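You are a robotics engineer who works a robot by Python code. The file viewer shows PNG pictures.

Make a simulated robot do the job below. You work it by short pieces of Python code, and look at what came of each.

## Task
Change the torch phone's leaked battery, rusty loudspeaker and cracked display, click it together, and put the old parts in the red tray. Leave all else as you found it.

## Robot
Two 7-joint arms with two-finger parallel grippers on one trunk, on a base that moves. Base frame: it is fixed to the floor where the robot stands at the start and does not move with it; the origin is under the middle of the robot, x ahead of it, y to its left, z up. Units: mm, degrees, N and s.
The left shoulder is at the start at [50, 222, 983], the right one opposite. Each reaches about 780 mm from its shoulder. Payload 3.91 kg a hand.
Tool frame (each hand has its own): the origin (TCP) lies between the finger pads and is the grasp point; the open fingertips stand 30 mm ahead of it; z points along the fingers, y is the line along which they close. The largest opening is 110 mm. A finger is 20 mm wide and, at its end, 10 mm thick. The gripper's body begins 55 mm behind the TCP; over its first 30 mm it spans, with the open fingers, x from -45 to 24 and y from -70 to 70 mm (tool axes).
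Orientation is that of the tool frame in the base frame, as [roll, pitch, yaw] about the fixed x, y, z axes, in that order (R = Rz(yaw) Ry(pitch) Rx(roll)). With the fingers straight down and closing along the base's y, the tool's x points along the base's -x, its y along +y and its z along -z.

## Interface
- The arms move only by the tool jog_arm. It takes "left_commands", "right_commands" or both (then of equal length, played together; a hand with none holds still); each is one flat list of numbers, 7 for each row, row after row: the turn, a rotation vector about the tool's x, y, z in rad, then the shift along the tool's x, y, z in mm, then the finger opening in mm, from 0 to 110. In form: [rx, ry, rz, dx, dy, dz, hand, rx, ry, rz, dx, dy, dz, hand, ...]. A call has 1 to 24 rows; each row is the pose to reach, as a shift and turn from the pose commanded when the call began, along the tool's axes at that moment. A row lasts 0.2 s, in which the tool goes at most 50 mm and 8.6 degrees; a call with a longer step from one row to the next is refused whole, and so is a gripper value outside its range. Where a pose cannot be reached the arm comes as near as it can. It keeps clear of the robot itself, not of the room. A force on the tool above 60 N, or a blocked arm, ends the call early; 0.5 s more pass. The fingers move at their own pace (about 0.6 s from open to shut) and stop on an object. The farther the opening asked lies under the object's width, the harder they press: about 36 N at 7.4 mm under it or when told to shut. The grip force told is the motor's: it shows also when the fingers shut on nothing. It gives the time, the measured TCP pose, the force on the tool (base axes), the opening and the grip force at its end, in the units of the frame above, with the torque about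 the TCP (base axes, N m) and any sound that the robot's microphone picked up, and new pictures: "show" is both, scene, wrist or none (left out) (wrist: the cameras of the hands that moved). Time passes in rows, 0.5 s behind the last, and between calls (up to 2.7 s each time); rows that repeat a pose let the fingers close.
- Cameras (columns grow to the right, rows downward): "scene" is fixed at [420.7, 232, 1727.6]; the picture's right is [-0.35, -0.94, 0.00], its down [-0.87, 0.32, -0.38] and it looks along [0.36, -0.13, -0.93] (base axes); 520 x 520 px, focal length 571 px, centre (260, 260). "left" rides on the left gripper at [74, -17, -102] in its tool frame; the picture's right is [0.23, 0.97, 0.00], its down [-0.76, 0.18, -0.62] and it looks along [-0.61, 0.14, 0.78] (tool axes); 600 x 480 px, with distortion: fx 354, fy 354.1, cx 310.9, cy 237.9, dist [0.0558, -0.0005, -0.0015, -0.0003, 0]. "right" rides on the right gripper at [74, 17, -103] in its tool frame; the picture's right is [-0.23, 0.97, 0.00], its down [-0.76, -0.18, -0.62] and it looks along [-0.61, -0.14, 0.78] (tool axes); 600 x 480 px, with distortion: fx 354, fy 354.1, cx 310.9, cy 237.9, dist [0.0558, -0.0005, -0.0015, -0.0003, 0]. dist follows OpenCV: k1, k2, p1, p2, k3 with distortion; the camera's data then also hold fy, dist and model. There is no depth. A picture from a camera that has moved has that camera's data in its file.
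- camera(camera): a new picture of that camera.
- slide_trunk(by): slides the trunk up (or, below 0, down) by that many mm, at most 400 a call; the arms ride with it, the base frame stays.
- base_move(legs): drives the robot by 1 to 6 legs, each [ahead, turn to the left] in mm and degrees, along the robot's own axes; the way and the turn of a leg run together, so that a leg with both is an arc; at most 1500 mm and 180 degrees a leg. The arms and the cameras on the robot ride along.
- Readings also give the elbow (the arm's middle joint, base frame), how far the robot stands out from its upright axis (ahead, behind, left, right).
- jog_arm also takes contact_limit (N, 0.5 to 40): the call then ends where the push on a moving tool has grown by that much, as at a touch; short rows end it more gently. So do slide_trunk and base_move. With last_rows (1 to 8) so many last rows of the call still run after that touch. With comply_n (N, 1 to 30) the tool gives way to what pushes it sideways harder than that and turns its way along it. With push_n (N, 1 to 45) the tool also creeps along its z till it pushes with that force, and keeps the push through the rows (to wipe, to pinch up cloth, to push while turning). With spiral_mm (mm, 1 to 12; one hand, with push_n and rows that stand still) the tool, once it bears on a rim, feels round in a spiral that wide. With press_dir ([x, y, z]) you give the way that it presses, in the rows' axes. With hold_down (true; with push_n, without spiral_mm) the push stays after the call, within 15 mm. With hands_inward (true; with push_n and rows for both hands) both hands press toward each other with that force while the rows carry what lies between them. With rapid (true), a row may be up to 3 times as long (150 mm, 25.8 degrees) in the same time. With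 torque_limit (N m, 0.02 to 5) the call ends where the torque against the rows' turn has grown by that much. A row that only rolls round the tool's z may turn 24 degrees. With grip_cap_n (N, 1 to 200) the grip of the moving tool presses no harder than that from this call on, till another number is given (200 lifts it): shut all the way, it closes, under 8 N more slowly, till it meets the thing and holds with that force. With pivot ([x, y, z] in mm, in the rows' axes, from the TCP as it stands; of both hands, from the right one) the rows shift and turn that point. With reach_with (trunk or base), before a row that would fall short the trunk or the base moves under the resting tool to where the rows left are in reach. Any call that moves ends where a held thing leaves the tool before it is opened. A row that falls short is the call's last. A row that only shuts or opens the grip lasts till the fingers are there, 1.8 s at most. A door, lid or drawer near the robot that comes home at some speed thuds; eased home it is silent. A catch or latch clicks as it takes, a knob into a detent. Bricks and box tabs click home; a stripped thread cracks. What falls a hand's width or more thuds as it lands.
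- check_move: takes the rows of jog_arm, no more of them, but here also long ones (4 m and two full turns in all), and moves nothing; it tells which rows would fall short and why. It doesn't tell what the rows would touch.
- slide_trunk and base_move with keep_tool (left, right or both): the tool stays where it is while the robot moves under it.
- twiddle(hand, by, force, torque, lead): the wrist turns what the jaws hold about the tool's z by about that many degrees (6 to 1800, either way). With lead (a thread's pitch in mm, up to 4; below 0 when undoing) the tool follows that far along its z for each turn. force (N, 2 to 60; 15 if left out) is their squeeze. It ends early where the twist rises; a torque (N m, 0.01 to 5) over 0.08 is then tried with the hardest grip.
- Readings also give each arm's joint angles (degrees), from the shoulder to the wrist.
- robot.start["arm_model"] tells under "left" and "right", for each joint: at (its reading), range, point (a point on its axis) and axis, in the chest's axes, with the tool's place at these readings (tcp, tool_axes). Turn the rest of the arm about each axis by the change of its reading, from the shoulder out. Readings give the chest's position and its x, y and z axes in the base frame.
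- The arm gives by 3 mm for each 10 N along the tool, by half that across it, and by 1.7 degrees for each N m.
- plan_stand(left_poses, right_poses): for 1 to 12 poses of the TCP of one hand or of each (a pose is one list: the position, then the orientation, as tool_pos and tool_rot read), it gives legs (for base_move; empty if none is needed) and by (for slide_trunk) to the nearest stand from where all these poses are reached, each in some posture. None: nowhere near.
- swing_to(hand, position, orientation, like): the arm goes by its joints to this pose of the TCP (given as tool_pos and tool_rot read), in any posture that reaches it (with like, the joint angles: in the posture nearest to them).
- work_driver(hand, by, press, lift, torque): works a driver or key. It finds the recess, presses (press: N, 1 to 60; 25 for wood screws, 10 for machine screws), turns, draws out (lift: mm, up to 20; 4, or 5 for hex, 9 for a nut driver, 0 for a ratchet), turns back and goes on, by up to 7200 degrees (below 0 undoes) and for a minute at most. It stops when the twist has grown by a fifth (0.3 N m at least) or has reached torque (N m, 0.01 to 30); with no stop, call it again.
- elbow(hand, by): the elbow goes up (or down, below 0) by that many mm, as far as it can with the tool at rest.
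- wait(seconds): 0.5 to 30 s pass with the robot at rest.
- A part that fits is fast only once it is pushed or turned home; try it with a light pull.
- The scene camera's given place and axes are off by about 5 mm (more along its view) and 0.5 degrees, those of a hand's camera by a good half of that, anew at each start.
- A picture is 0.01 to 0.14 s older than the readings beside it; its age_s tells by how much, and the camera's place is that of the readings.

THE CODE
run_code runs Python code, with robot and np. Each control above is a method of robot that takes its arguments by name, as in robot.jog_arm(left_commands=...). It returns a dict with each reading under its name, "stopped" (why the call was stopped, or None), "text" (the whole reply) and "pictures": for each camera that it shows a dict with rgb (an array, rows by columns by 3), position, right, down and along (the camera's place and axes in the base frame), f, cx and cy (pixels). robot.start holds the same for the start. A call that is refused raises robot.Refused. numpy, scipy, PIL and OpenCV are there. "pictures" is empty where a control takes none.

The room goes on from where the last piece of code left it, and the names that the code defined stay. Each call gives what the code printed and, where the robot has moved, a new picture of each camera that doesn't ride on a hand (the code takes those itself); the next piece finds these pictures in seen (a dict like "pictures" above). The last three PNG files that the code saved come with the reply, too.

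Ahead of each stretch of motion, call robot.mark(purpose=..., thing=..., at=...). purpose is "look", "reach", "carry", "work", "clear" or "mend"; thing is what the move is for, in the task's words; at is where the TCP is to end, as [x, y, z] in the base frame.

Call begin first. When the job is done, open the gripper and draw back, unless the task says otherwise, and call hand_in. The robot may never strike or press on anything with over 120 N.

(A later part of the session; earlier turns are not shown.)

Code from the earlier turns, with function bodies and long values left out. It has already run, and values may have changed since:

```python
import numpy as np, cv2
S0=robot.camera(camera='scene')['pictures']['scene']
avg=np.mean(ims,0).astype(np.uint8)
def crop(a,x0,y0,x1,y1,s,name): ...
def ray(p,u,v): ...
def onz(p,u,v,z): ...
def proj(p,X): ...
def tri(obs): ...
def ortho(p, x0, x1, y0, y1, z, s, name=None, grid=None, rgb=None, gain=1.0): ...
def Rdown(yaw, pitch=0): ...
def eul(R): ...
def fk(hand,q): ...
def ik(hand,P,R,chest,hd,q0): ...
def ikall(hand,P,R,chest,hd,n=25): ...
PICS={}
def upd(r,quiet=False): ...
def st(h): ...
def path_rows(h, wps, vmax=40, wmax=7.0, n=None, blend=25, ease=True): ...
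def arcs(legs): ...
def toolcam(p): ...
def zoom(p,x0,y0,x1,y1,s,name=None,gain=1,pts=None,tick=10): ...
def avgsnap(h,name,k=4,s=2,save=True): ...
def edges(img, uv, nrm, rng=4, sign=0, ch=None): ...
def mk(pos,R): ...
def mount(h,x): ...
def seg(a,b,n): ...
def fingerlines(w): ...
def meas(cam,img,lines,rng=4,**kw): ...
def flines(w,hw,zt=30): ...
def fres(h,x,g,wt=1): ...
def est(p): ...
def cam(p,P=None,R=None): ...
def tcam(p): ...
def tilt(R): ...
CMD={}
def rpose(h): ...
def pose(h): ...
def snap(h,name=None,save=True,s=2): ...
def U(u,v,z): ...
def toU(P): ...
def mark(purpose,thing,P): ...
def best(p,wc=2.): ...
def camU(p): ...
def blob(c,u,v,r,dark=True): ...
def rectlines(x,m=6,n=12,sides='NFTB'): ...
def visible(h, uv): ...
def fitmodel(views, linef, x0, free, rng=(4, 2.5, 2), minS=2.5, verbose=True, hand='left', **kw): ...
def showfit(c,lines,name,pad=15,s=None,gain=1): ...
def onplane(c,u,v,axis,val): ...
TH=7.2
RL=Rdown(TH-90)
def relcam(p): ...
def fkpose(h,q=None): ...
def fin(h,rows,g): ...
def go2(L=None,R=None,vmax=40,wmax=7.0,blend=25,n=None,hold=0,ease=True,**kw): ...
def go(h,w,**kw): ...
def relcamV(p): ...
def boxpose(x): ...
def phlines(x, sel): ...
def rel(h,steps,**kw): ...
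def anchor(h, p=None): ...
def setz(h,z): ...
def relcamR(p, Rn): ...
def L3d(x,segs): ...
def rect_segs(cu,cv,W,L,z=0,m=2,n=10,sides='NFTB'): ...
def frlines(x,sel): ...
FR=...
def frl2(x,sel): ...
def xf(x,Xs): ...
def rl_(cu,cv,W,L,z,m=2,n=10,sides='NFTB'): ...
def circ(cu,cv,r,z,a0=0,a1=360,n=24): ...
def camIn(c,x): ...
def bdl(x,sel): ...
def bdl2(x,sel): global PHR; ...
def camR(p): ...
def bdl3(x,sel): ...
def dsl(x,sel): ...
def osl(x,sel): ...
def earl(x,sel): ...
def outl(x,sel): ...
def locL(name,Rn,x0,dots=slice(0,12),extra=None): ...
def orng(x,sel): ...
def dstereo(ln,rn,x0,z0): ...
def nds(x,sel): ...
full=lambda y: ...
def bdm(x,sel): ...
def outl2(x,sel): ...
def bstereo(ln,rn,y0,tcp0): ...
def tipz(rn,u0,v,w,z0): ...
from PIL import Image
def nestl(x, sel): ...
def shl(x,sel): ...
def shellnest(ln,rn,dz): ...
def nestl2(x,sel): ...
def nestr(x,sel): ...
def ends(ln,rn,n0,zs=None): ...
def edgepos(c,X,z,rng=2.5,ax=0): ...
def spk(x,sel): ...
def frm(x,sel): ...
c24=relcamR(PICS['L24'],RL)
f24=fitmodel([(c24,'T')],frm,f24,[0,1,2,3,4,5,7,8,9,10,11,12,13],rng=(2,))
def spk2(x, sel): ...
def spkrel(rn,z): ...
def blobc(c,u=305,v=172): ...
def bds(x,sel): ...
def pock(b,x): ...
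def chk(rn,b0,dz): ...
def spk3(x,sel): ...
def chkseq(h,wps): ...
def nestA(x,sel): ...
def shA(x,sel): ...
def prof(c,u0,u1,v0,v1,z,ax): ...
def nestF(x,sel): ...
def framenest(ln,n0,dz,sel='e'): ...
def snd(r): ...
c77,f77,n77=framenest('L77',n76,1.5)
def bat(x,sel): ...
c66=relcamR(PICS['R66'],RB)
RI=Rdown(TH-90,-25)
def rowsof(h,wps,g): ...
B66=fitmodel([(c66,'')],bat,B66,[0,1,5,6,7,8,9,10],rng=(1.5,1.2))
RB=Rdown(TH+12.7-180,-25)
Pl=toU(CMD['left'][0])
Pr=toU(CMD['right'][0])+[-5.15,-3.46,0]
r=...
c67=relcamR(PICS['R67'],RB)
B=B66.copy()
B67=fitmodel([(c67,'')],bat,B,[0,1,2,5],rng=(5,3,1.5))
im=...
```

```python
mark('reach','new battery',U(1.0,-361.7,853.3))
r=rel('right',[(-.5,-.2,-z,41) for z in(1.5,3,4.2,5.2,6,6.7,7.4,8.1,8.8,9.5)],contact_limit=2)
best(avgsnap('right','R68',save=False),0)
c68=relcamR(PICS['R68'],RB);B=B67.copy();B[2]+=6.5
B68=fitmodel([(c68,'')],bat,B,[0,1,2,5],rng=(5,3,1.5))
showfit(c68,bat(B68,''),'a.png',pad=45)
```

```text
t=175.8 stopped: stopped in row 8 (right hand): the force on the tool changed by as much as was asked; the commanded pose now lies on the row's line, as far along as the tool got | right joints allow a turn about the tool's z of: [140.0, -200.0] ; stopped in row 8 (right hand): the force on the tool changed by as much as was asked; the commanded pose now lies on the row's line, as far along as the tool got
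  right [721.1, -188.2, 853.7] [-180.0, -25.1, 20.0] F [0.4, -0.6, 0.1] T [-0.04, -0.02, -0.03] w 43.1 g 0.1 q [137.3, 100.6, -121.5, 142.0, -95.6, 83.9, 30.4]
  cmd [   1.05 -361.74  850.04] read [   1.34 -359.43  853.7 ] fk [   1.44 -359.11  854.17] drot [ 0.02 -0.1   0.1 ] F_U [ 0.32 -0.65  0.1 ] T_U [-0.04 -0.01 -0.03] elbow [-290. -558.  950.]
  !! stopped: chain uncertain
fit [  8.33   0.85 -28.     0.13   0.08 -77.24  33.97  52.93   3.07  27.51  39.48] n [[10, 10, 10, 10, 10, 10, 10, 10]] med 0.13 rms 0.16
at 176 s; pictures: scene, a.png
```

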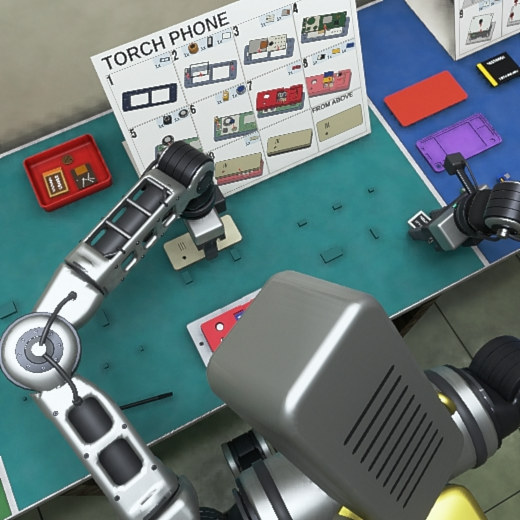

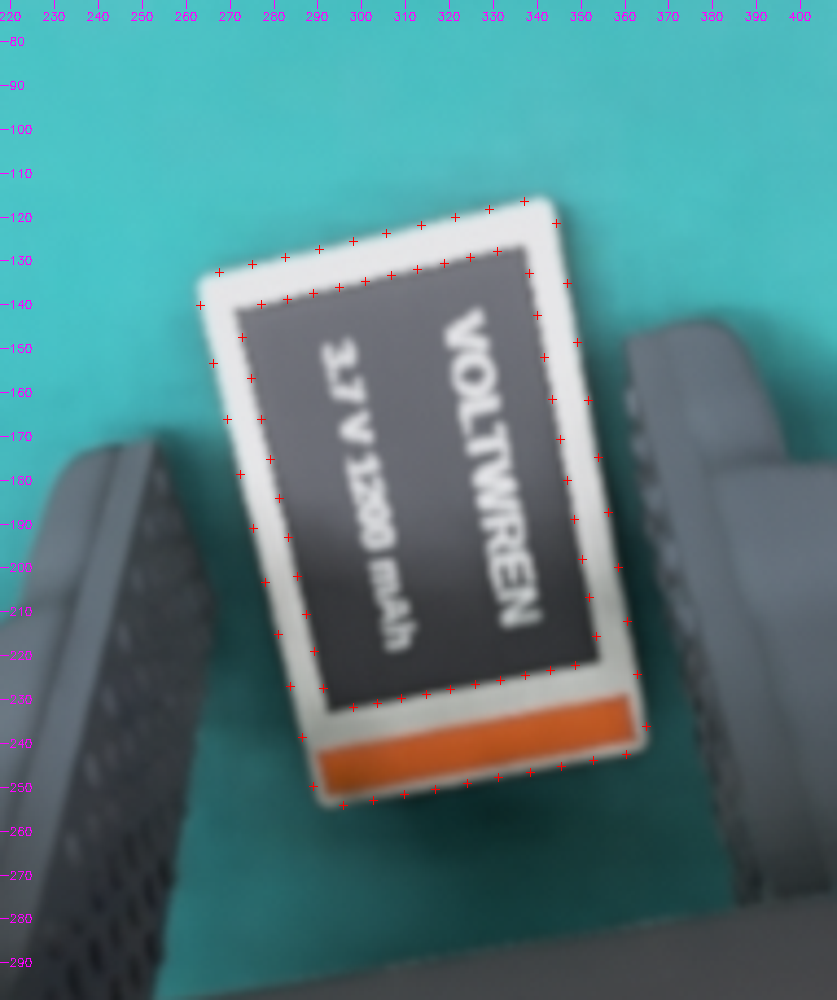

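```python
setz('right',853.9)
r=rel('right',[(0,0,0,20)],grip_cap_n=200)
best(avgsnap('right','R69',save=False),0)
c69r=relcamR(PICS['R69'],RB);B=B68.copy()
B69=fitmodel([(c69r,'')],bat,B,[0,1,2,5],rng=(4,3,1.5));B69=fitmodel([(c69r,'')],bat,B69,[0,1,2,3,4,5],rng=(1.5,))
def cov(x,sel):
    W,L=x[6:8];h=x[8:11]
    o=[seg([-W/2,16,0],[-W/2,L/2-9,0],12),seg([W/2,16,0],[W/2,L/2-8,0],12),seg([-W/2,-L/2+8,0],[-W/2,-33,0],6),seg([W/2,-L/2+8,0],[W/2,-33,0],6),seg([-W/2+8,-L/2,0],[W/2-8,-L/2,0],10),circ(h[0],h[1],h[2],0,0,330,12)]
    if 'T' in sel: o+=[seg([2,L/2,0],[W/2-8,L/2,0],8)]
    return xf(x[:6],o)
c81=relcamR(PICS['L81'],RL);zc=-23.7-(877.8-854.5)
h=onz(c81,309.5,65,zc);e=onz(c81,292,267,zc);print(h,e)
C81=fitmodel([(c81,'T')],cov,np.r_[h[0]+12.3,e[1]+62.5,zc,0,0,0,53.2,125,-12.3,h[1]-e[1]-62.5,3.5],[0,1,2,5,7,8,9,10],rng=(4,2.5,1.5))
showfit(c81,cov(C81,'T'),'a.png')
ims=[PICS[k]['rgb'] for k in['L4','L5','L6','L7']]
Image.fromarray(np.vstack([np.hstack(ims[:2]),np.hstack(ims[2:])])).save('b.png')
```

```text
t=176.1 stopped: None | right joints allow a turn about the tool's z of: [140.0, -200.0]
  right [721.1, -188.2, 853.7] [-180.0, -25.1, 20.0] F [0.0, -0.3, -0.1] T [-0.02, 0.02, -0.01] w 32.8 g 36.4 q [137.3, 100.6, -121.5, 142.0, -95.6, 83.9, 30.4]
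  cmd [   1.05 -361.74  853.9 ] read [   1.34 -359.43  853.7 ] fk [   1.54 -359.12  854.17] drot [ 0.02 -0.1   0.1 ] F_U [-0.04 -0.3  -0.1 ] T_U [-0.02  0.02 -0.01] elbow [-290. -558.  950.]
fit [  8.05   1.99 -27.77   0.13   0.08 -77.3   33.97  52.93   3.07  27.51  39.48] n [[10, 7, 10, 10, 10, 10, 10, 10]] med 0.16 rms 0.35
fit [  8.02   1.96 -27.65   0.86   0.25 -77.35  33.97  52.93   3.07  27.51  39.48] n [[10, 7, 10, 10, 10, 10, 10, 10]] med 0.15 rms 0.35
[-10.13  39.24 -47.  ] [  3.01 -62.9  -47.  ]
fit [  1.99   0.36 -45.7    0.     0.     0.12  53.2  123.85 -12.27  39.15   3.18] n [[12, 12, 6, 6, 10, 12, 6]] med 0.05 rms 0.06
at 176 s; pictures: scene, a.png, b.png
```

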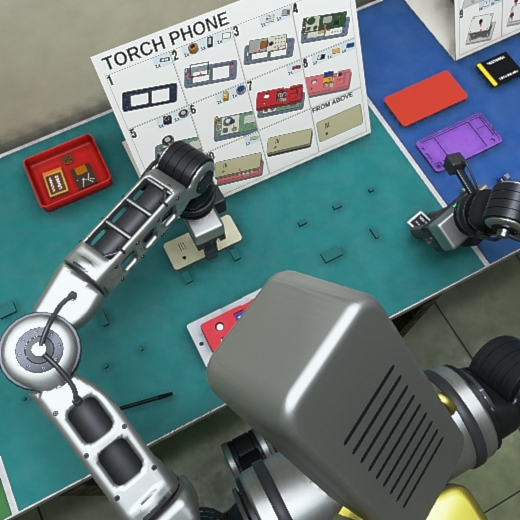

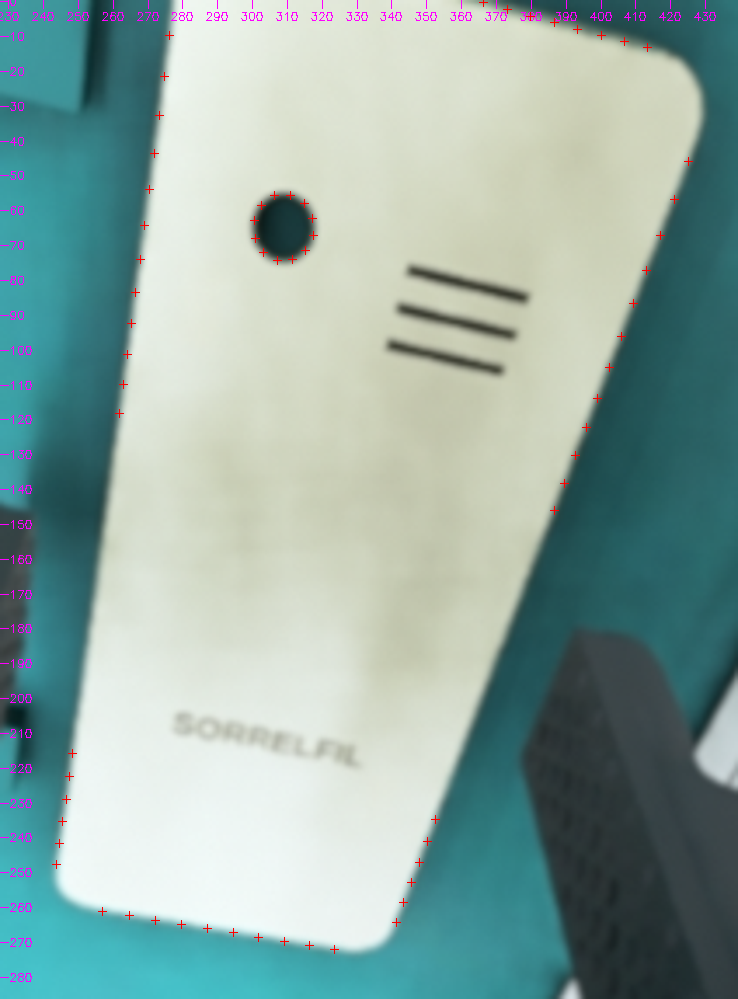

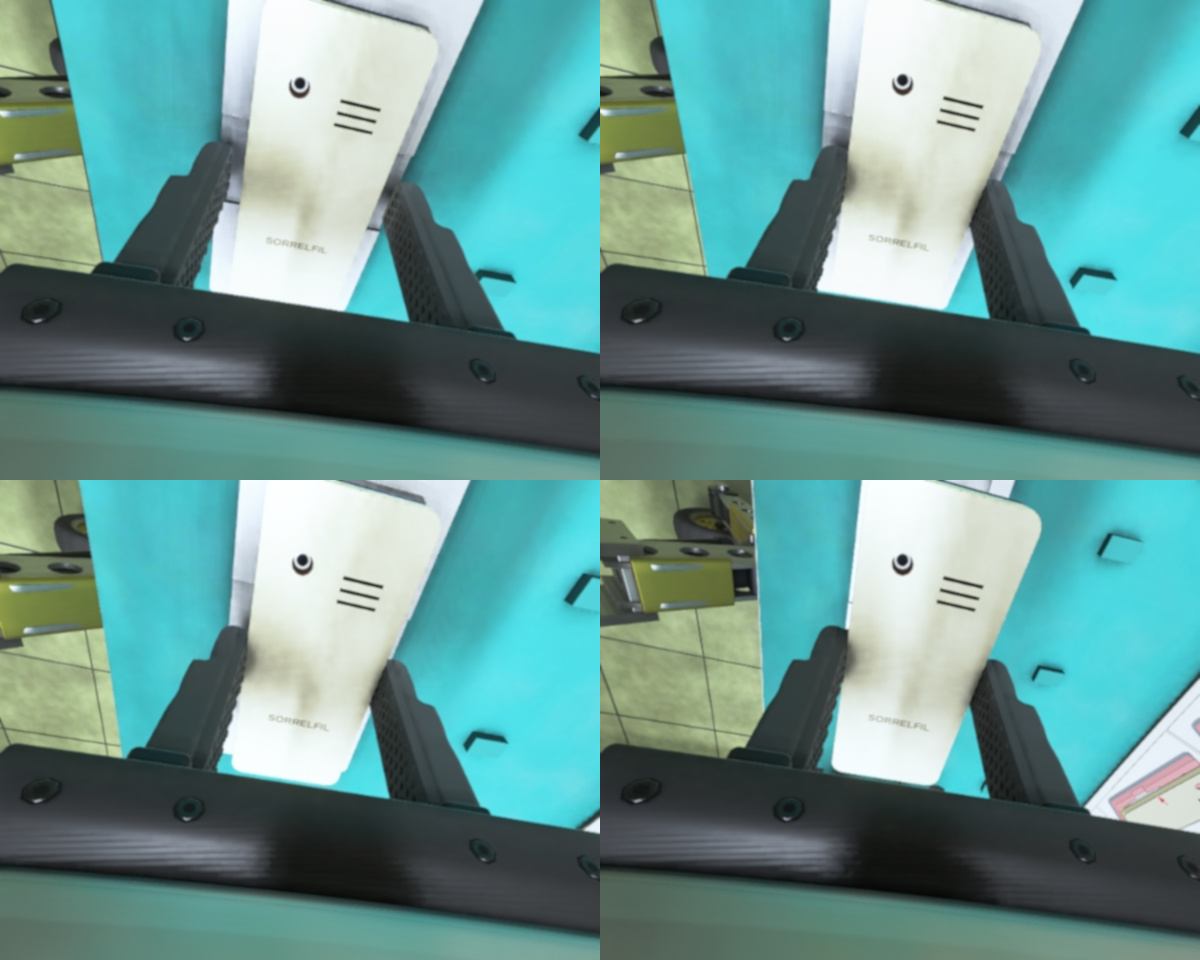

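```python
c5=relcamR(PICS['L5'],RL);C=C81.copy();C[:3]=[0,0,-23]
C5=fitmodel([(c5,'')],cov,C,[0,1,2,5],rng=(4,2.5,1.5))
n5_=fitmodel([(c5,'e')],nestF,np.r_[0,-1,-39.5,0,0,0,78,162],[0,1,2,5],rng=(4,2.5,1.5));print('cover in nest, at the start',C5[:6]-n5_[:6])
Pl=toU(CMD['left'][0]);Pr=toU(CMD['right'][0])
mark('carry','new battery to its bay (right hand); the left reaches for the back cover',U(.3,-25.8,886))
Lw=[(U(Pl[0]+1.6,Pl[1]+.3,Pl[2]-8),RL,62),(U(Pl[0]+1.6,Pl[1]+.3,Pl[2]-22.3),RL,62)]
Rw=[(U(Pr[0],Pr[1],888),RB,20),(U(0,-200,908),Rdown(TH-128,-25),20),(U(.3,-26,903),RI,20),(U(.3,-26,885),RI,20)]
r=go2(L=Lw,R=Rw,vmax=30,blend=20)
best(avgsnap('left','L82',save=False),1);best(avgsnap('right','R70'),1)
c82=relcamR(PICS['L82'],RL);C82=fitmodel([(c82,'')],cov,C5,[0,1,2,5],rng=(6,3,1.5))
```

```text
fit [  0.01  -0.62 -23.64   0.     0.    -0.08  53.2  123.85 -12.27  39.15   3.18] n [[12, 12, 3, 0, 0, 10]] med 0.13 rms 0.34
fit [ -0.03  -1.66 -40.15   0.     0.    -0.01  78.   162.  ] n [[10, 12, 10, 7]] med 0.04 rms 0.06
cover in nest, at the start [ 0.04  1.04 16.5   0.    0.   -0.07]
t=179.8 stopped: None | left joints allow a turn about the tool's z of: [140.0, -220.0] ; right joints allow a turn about the tool's z of: [250.0, -170.0]
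  left [834.2, 184.4, 856.8] [179.9, 0.2, 97.0] F [0.3, -0.6, -0.2] T [-0.01, 0.02, 0.04] w 61.6 g 0.1 q [107.0, 15.8, -102.4, 81.1, 107.4, -85.1, -27.1]
  cmd [161.6  -4.7 854.7] read [160.25  -3.94 856.8 ] fk [161.04  -4.36 855.41] drot [-0.2 -0.1 -0.2] F_U [ 0.22 -0.63 -0.2 ] T_U [-0.01  0.02  0.04] elbow [  13.  248. 1066.]
  right [675.7, 145.0, 886.3] [180.0, -25.0, 97.7] F [0.4, -0.4, -0.4] T [0.01, -0.02, 0.02] w 32.8 g 35.7 q [120.4, 28.1, -104.7, 121.8, -65.1, 52.0, -3.9]
  cmd [  0.3 -26.  885. ] read [ -1.94 -23.17 886.3 ] fk [ -1.08 -23.96 885.84] drot [ 0.  -0.   0.5] F_U [ 0.35 -0.45 -0.4 ] T_U [ 0.01 -0.02  0.02] elbow [ -31. -386. 1114.]
fit [ -0.69  -0.64 -24.28   0.     0.     0.08  53.2  123.85 -12.27  39.15   3.18] n [[12, 12, 6, 6, 10, 12]] med 0.05 rms 0.07
at 180 s; pictures: scene, R70.png
```

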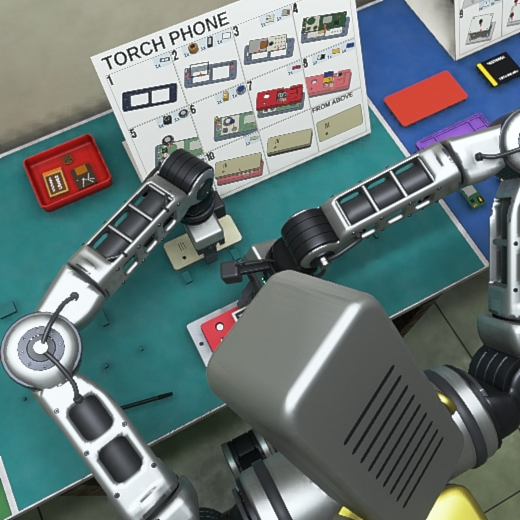

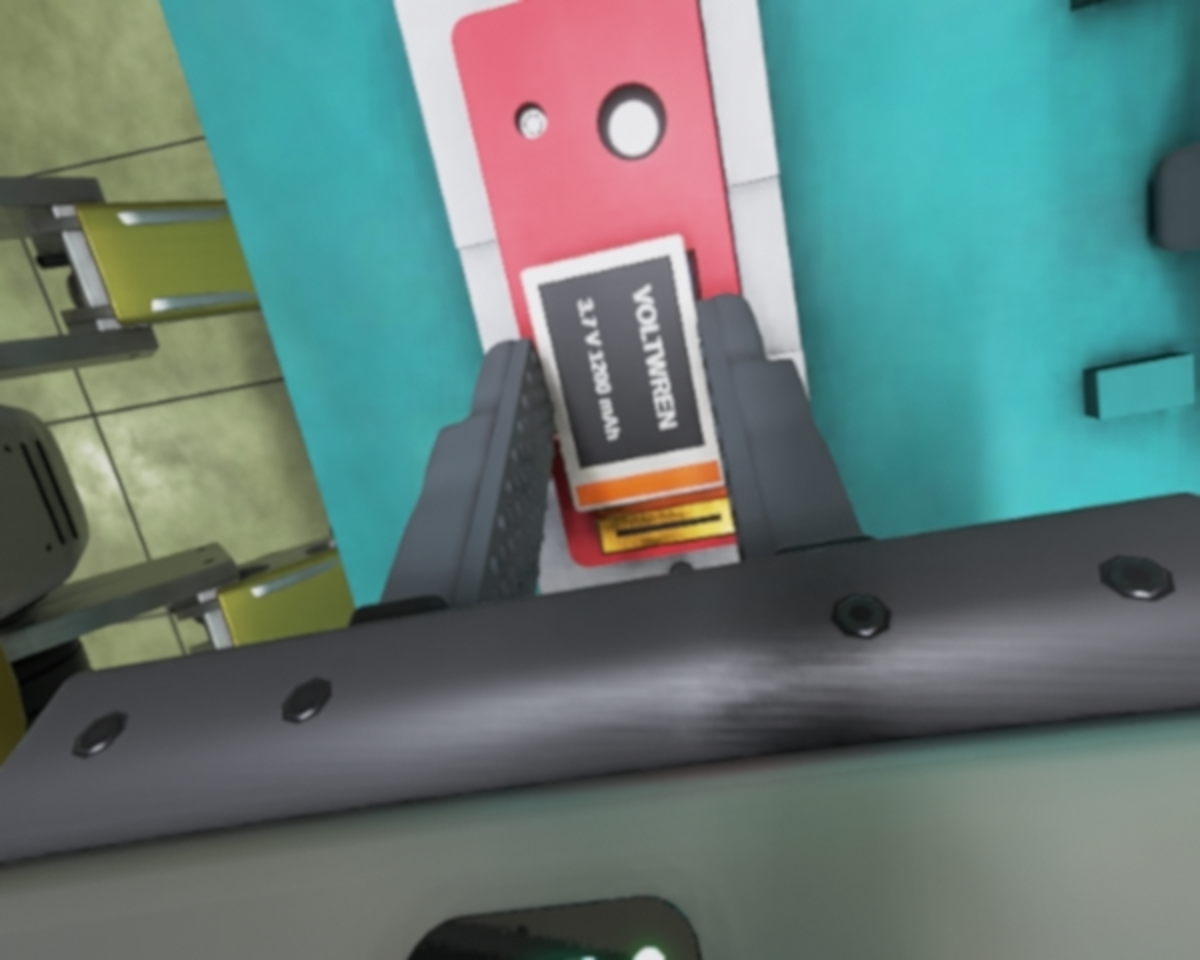

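```python
cf24=camIn(c24,f24[:6])
a=ortho(cf24,-30,30,-65,20,0,12,None,grid=5,gain=1.3)
c11=relcamV(PICS['R11']);cf11=camIn(c11,FR[:6]);b=ortho(cf11,-30,30,-65,20,0,12,None,grid=5,gain=1.3)
Image.fromarray(np.vstack([a,b])).save('b.png')
def frR(x,sel):
    W,L=x[6:8];h=x[8:14]
    o=[seg([-W/2,14,0],[-W/2,L/2-8,0],14),seg([W/2,4,0],[W/2,L/2-8,0],14),seg([-W/2+7,-L/2,0],[12,-L/2,0],10),seg([-W/2,-54,0],[-W/2,-42,0],4),circ(h[0],h[1],h[2],0,0,330,12),circ(h[3],h[4],h[5],0,0,340,18)]
    return xf(x[:6],o)
c70r=relcamR(PICS['R70'],RI);F=f24.copy();F[:6]=[1.5,24.5,846.2-885.5,0,0,-.3]
F70=fitmodel([(c70r,'')],frR,F,[0,1,2,5],rng=(6,3,1.5));F70=fitmodel([(c70r,'')],frR,F70,[0,1,2,3,4,5],rng=(1.5,))
B=B69.copy();B[:6]=[0,8.3,-27.8,0,0,0]
B70=fitmodel([(c70r,'')],bat,B,[0,1,2,5],rng=(3,1.5));B70=fitmodel([(c70r,'')],bat,B70,[0,1,2,3,4,5],rng=(1.5,))
showfit(c70r,frR(F70,'')+bat(B70,''),'a.png')
```

```text
fit [  2.36  24.73 -38.52   0.     0.    -0.55  50.2  120.4  -12.27  39.09   3.16   8.37  34.15   7.1 ] n [[14, 13, 10, 4, 8, 12]] med 0.21 rms 0.41
fit [  2.31  24.5  -38.45   0.66  -0.54  -0.68  50.2  120.4  -12.27  39.09   3.16   8.37  34.15   7.1 ] n [[14, 13, 10, 4, 10, 14]] med 0.16 rms 0.44
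fit [ -0.19   8.25 -27.74   0.     0.    -0.06  33.97  52.93   3.07  27.51  39.48] n [[9, 9, 10, 10, 10, 10, 10, 10]] med 0.15 rms 0.35
fit [ -0.17   8.23 -27.74   0.37   0.95  -0.1   33.97  52.93   3.07  27.51  39.48] n [[9, 9, 10, 10, 10, 10, 10, 10]] med 0.13 rms 0.35
at 180 s; pictures: b.png, a.png
```

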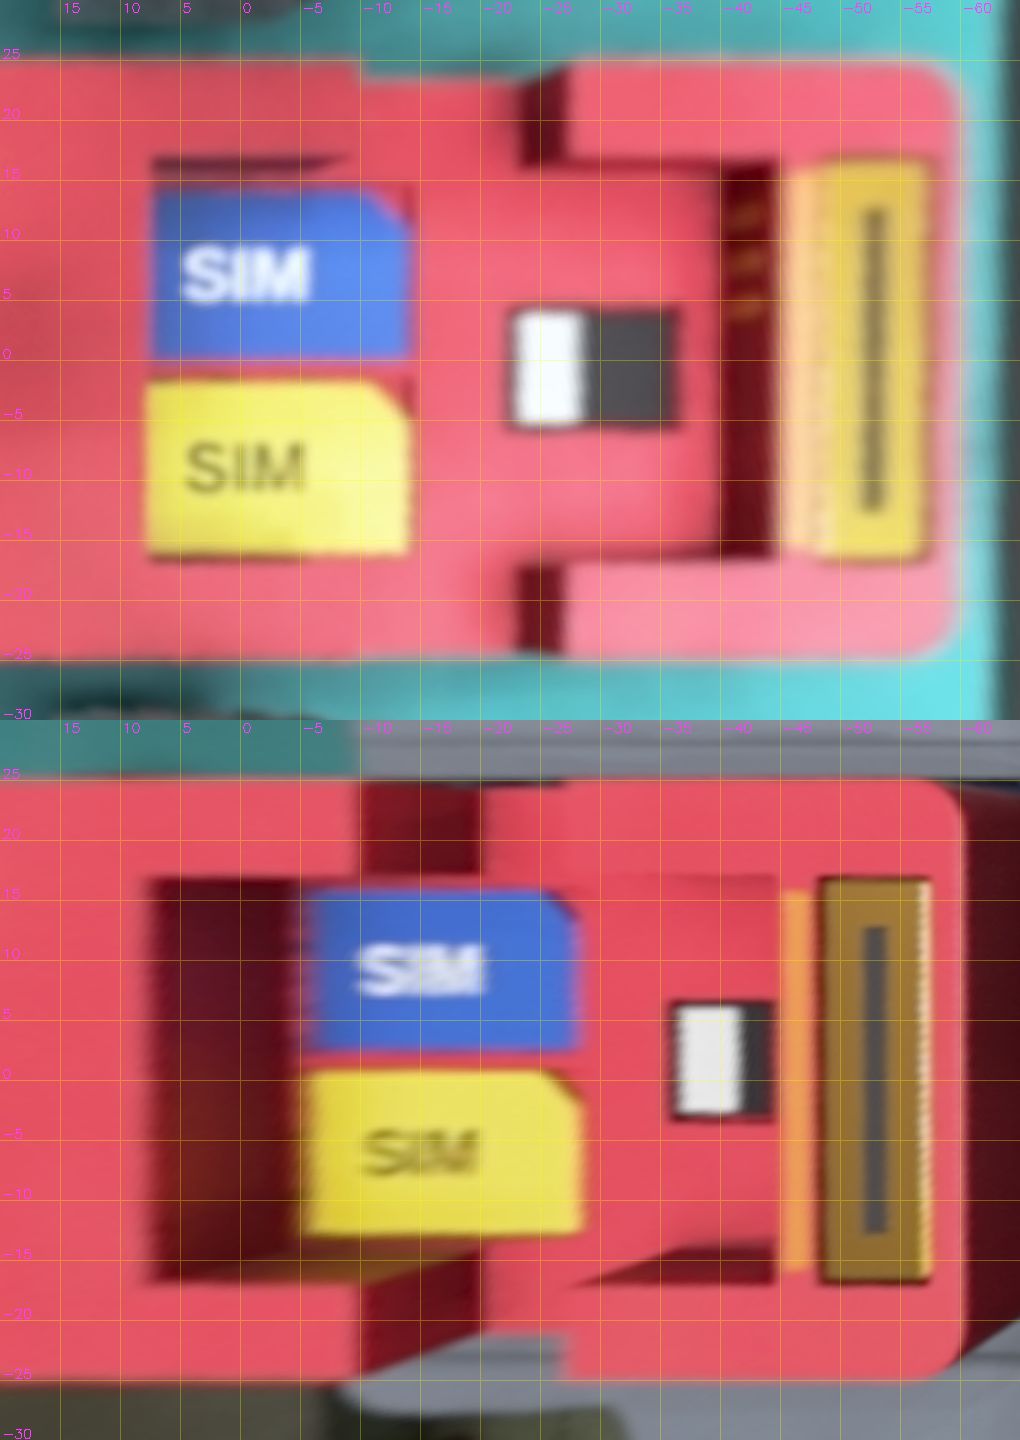

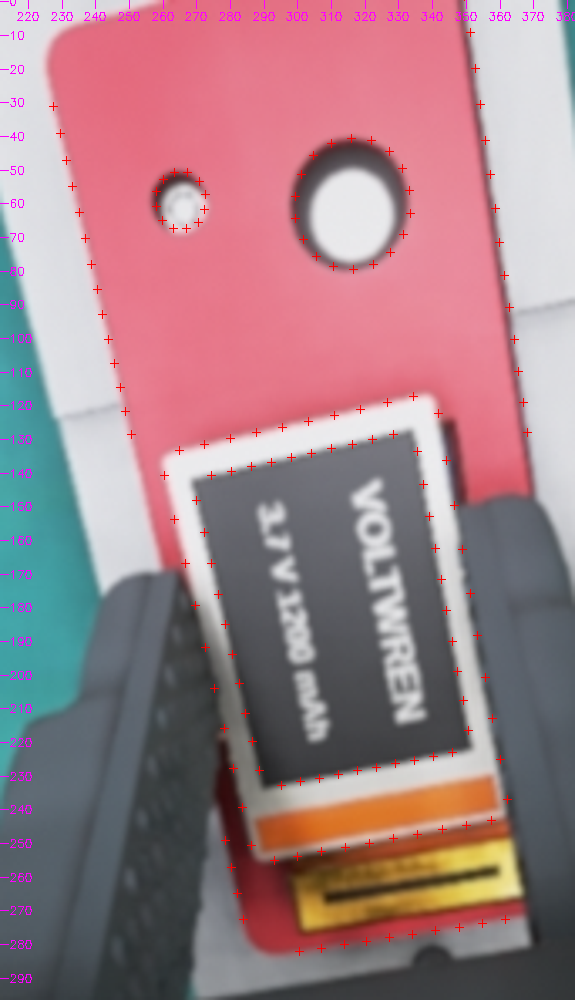

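```python
def frR(x,sel):
    W,L=x[6:8];h=x[8:14]
    o=[seg([-W/2,14,0],[-W/2,L/2-8,0],14),seg([W/2,4,0],[W/2,L/2-8,0],14),circ(h[0],h[1],h[2],0,0,330,12),circ(h[3],h[4],h[5],0,0,340,18)]
    o+=[seg([-11,-52.8+s*x[14],0],[11,-52.8+s*x[14],0],8) for s in(-1,1)]+[seg([-x[15],-55.5,0],[-x[15],-49.5,0],4)]
    return xf(x[:6],o)
def bat2(x,sel):
    W,L=x[6:8];o=rl_(0,0,W,L,0,2.5,10,'TB')+rl_(0,x[8],x[9],x[10],0,2.5,10)+[seg([s*W/2,14,0],[s*W/2,23.5,0],5) for s in(-1,1)]
    return xf(x[:6],o)
BH=B70.copy();BH[6:11]*=.985;BH[2]=-25.6;BH[3:5]=0
BH=fitmodel([(c70r,'')],bat2,BH,[0,1,2,5],rng=(2,1.5))
def batbay(rn,F0,dz):
    c=relcamR(PICS[rn],RI);F=F0.copy();F[2]+=dz
    F=fitmodel([(c,'')],frR,F,[0,1,2,5],rng=(3,1.5,1.2));B=fitmodel([(c,'')],bat2,BH,[0,1,2,5],rng=(2,1.2))
    bay=xf(F[:6],[np.array([[0,-18.55,0.]])])[0][0];print('bay - battery',bay-BH[:3],'yaw',F[5]-BH[5],'| by this fit',bay-B[:3])
    box=xf(F[:6],rl_(0,-18.55,34,52.5,0,0,8))
    showfit(c,frR(F,'')+box,'a.png');zoom(c,245,100,385,290,5.5,'b.png',gain=1.3);return c,F,B
F=np.r_[F70,.95,16.6];F[3:5]=0
c70r,F70b,_=batbay('R70',F,0)
```

```text
fit [  0.08   8.46 -25.44   0.     0.    -0.02  33.46  52.14   3.02  27.1   38.89] n [[10, 10, 10, 10, 10, 10, 5, 5]] med 0.13 rms 0.15
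fit [  2.37  24.52 -38.31   0.     0.    -0.58  50.2  120.4  -12.27  39.09   3.16   8.37  34.15   7.1    0.95  16.6 ] n [[14, 13, 11, 17, 8, 8, 4]] med 0.19 rms 0.49
fit [  0.08   8.46 -25.44   0.     0.    -0.02  33.46  52.14   3.02  27.1   38.89] n [[10, 10, 10, 10, 10, 10, 5, 5]] med 0.13 rms 0.15
bay - battery [  2.11  -2.49 -12.86] yaw -0.5591650786915247 | by this fit [  2.11  -2.49 -12.87]
at 180 s; pictures: a.png, b.png
```

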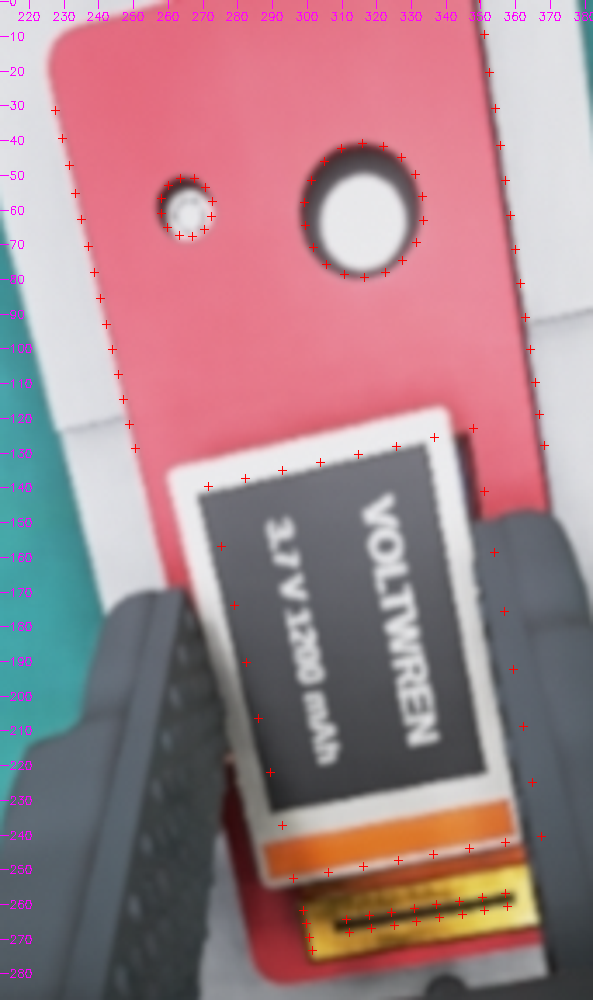

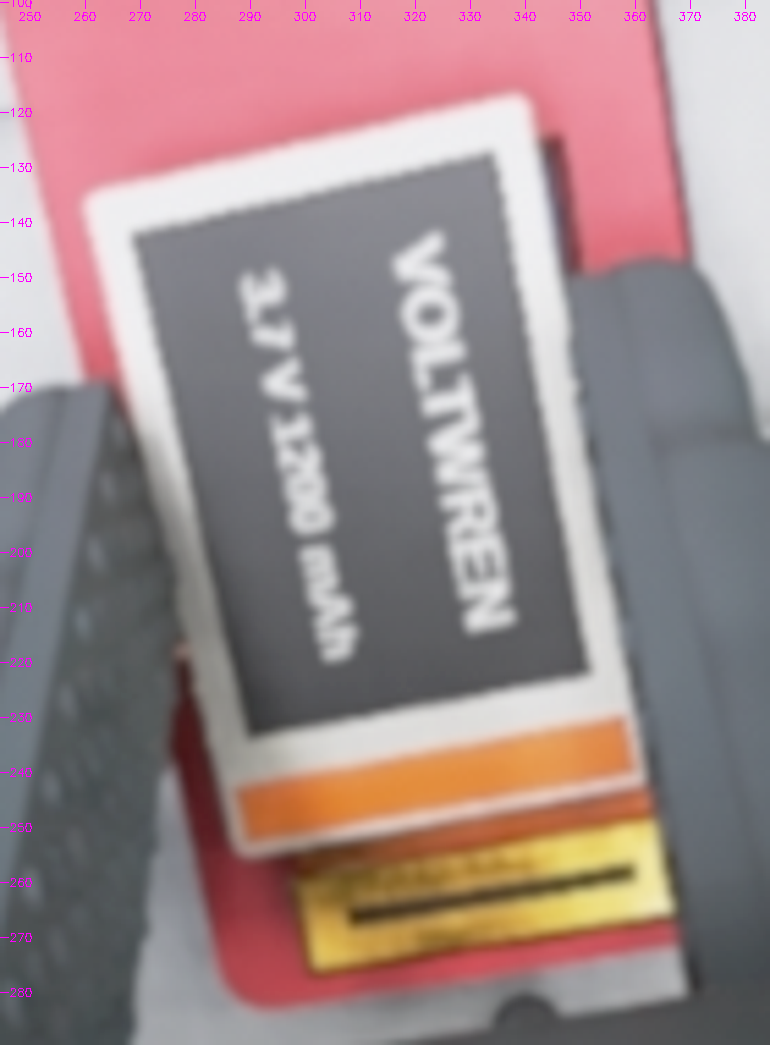

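```python
mark('carry','new battery into its bay',U(2.1,-28.1,872))
r=rel('right',[(.9,-1,-1,20,-.2),(1.7,-2.0,-3,20,-.45),(1.7,-2.0,-5,20,-.45)],contact_limit=3)
best(avgsnap('right','R71',save=False),1)
F=F70b.copy();F[:2]-=[2,-2.3];F[5]+=.45
c71r,F71,_=batbay('R71',F,5)
```

```text
t=180.7 stopped: None | right joints allow a turn about the tool's z of: [250.0, -170.0]
  right [679.0, 141.8, 880.9] [179.9, -24.9, 97.0] F [0.8, 0.9, 0.3] T [0.01, 0.0, -0.03] w 32.8 g 36.3 q [119.9, 28.4, -105.5, 122.0, -66.2, 51.5, -3.6]
  cmd [  2. -28. 880.] read [  0.93 -26.76 880.9 ] fk [  1.67 -26.42 879.95] drot [-0.1  -0.09  0.21] F_U [0.91 0.79 0.3 ] T_U [ 0.01 -0.   -0.03] elbow [ -33. -386. 1113.]
fit [ -0.44  27.28 -31.96   0.     0.    -0.05  50.2  120.4  -12.27  39.09   3.16   8.37  34.15   7.1    0.95  16.6 ] n [[14, 12, 10, 10, 8, 8, 4]] med 0.23 rms 0.52
fit [  0.06   8.45 -25.43   0.     0.     0.    33.46  52.14   3.02  27.1   38.89] n [[10, 10, 10, 10, 10, 10, 5, 5]] med 0.12 rms 0.14
bay - battery [-0.53  0.27 -6.52] yaw -0.026664102742573647 | by this fit [-0.52  0.28 -6.54]
at 181 s; pictures: scene, a.png, b.png
```

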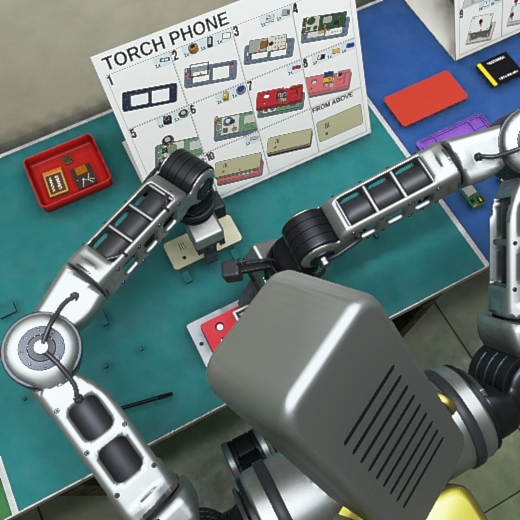

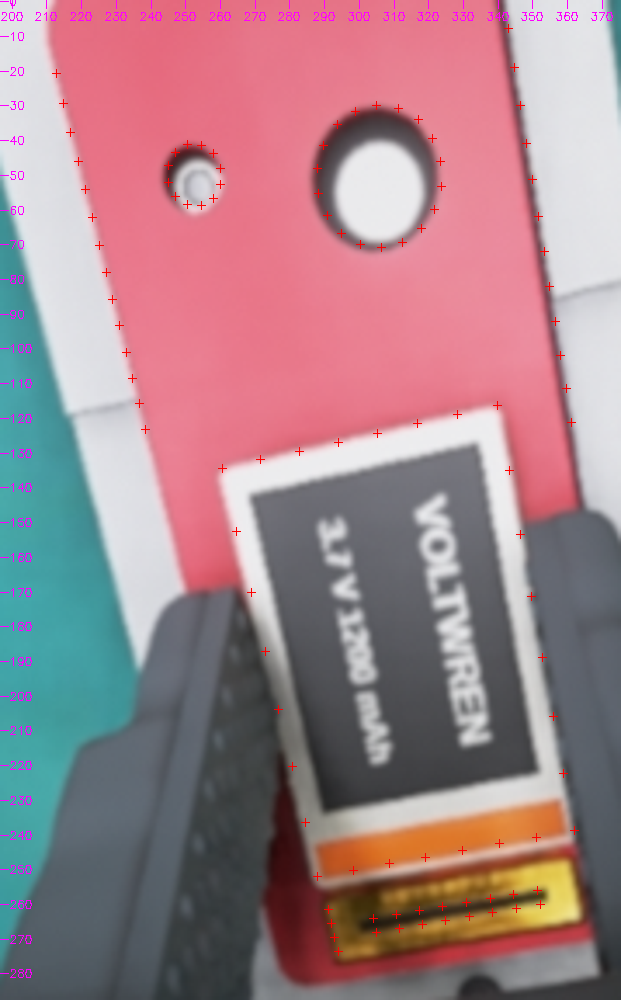

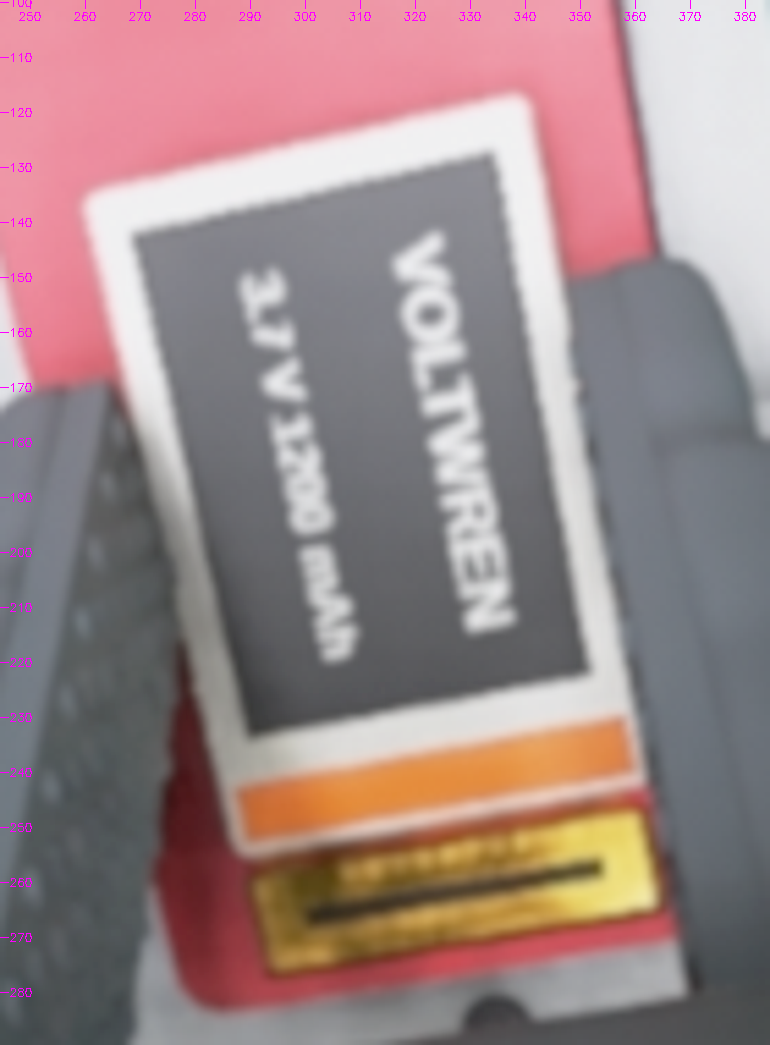

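```python
r=rel('right',[(-.55,.05,-z,20) for z in(.1,.8,1.6,2.4,3.2,4,4.8,5.6,6.4,7.2,8)],contact_limit=2.5);snd(r)
best(avgsnap('right','R72',save=False),0)
dz=toU(PICS['R71']['Pb'])[2]-toU(PICS['R72']['Pb'])[2];print(dz)
c72r,F72,_=batbay('R72',F71,dz)
```

```text
t=183.2 stopped: None | right joints allow a turn about the tool's z of: [250.0, -170.0]
  right [678.8, 142.2, 874.4] [179.9, -24.9, 97.0] F [0.1, 0.4, -0.1] T [0.01, 0.01, 0.0] w 32.8 g 36.5 q [119.3, 28.3, -106.2, 122.4, -67.4, 50.6, -3.1]
  cmd [  1.45 -27.95 872.  ] read [  0.78 -26.33 874.4 ] fk [  1.44 -26.37 873.39] drot [-0.1  -0.09  0.21] F_U [ 0.15  0.38 -0.1 ] T_U [0.01 0.01 0.  ] elbow [ -30. -386. 1111.]
[]
6.63610322531963
fit [  0.13  27.06 -25.87   0.     0.    -0.01  50.2  120.4  -12.27  39.09   3.16   8.37  34.15   7.1    0.95  16.6 ] n [[14, 11, 11, 12, 8, 8, 3]] med 0.23 rms 0.53
fit [  0.02   8.4  -25.95   0.     0.    -0.03  33.46  52.14   3.02  27.1   38.89] n [[10, 10, 10, 10, 10, 10, 5, 5]] med 0.25 rms 0.26
bay - battery [ 0.05  0.05 -0.42] yaw 0.010137874020932386 | by this fit [0.1  0.11 0.08]
at 183 s; pictures: scene, a.png, b.png
```

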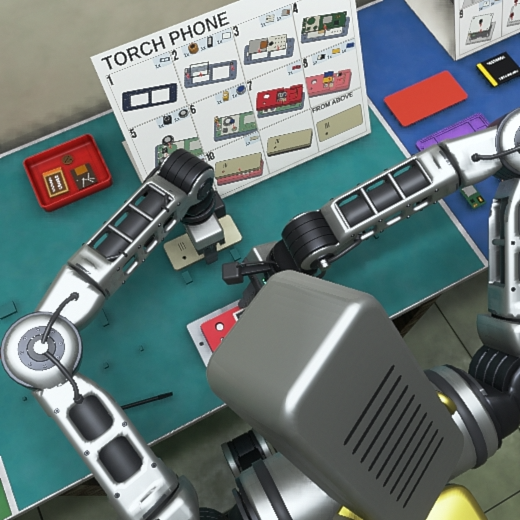

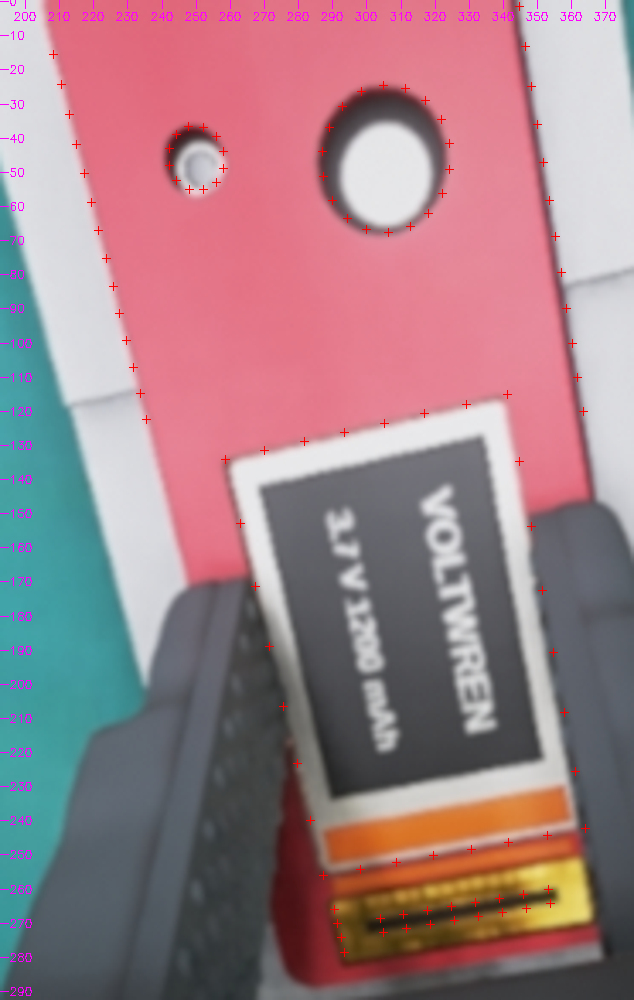

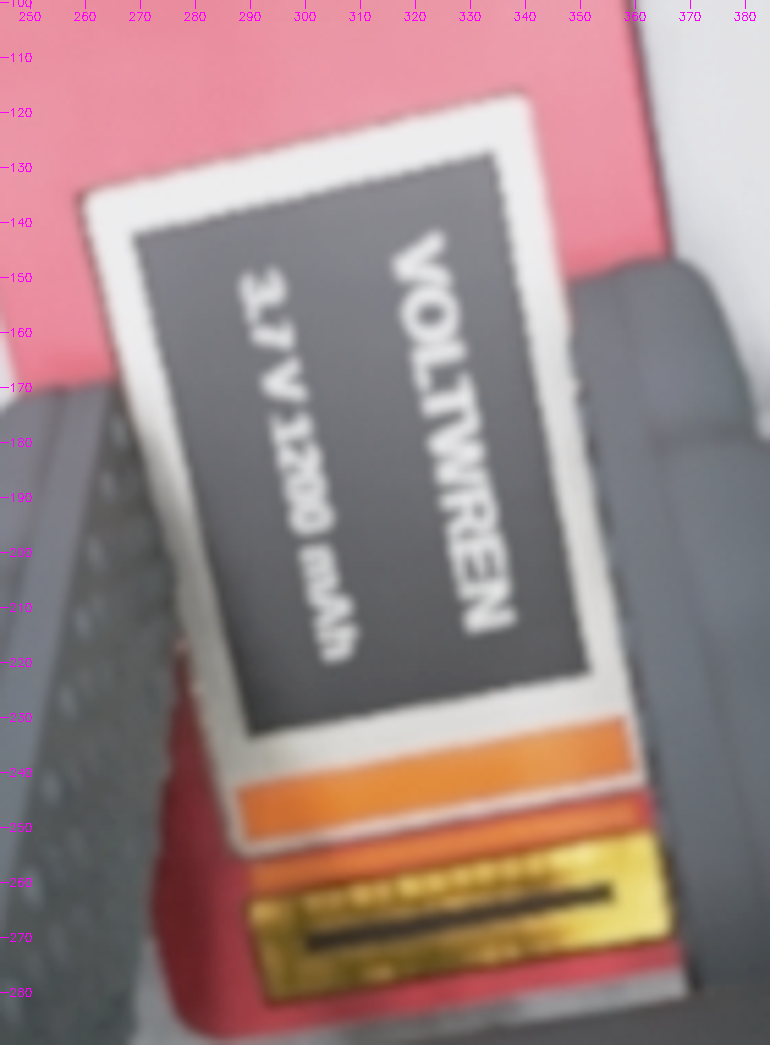

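```python
mark('work','press the new battery home',U(1.45,-27.95,868))
r=rel('right',[(0,0,-z,20) for z in(.8,1.6,2.4,3.2,3.8,3.8,3.8)]);snd(r)
best(avgsnap('right','R73',save=False),0)
c73r,F73,_=batbay('R73',F72,.4)
```

```text
t=184.7 stopped: None | right joints allow a turn about the tool's z of: [250.0, -170.0]
  right [678.6, 141.9, 872.8] [179.9, -25.2, 97.2] F [0.4, -1.9, 6.7] T [0.03, 0.08, -0.02] w 32.8 g 35.4 q [119.1, 28.4, -106.3, 122.5, -67.7, 50.4, -3.0]
  cmd [  1.45 -27.95 868.2 ] read [  0.55 -26.61 872.8 ] fk [  1.37 -26.62 872.27] drot [ 0.2  -0.09  0.41] F_U [ 0.16 -1.94  6.7 ] T_U [ 0.04  0.08 -0.02] elbow [ -30. -387. 1110.]
['left_mean force: [0.01, -0.09, -0.19]', 'right_mean force: [-0.6, -0.79, 6.77]']
fit [  0.37  27.05 -25.     0.     0.     0.02  50.2  120.4  -12.27  39.09   3.16   8.37  34.15   7.1    0.95  16.6 ] n [[14, 11, 11, 15, 8, 8, 2]] med 0.29 rms 0.53
fit [  0.     8.38 -26.08   0.     0.    -0.03  33.46  52.14   3.02  27.1   38.89] n [[10, 10, 10, 10, 10, 10, 5, 5]] med 0.29 rms 0.31
bay - battery [0.3  0.03 0.44] yaw 0.04405986588605616 | by this fit [0.38 0.11 1.08]
at 185 s; pictures: scene, a.png, b.png
```

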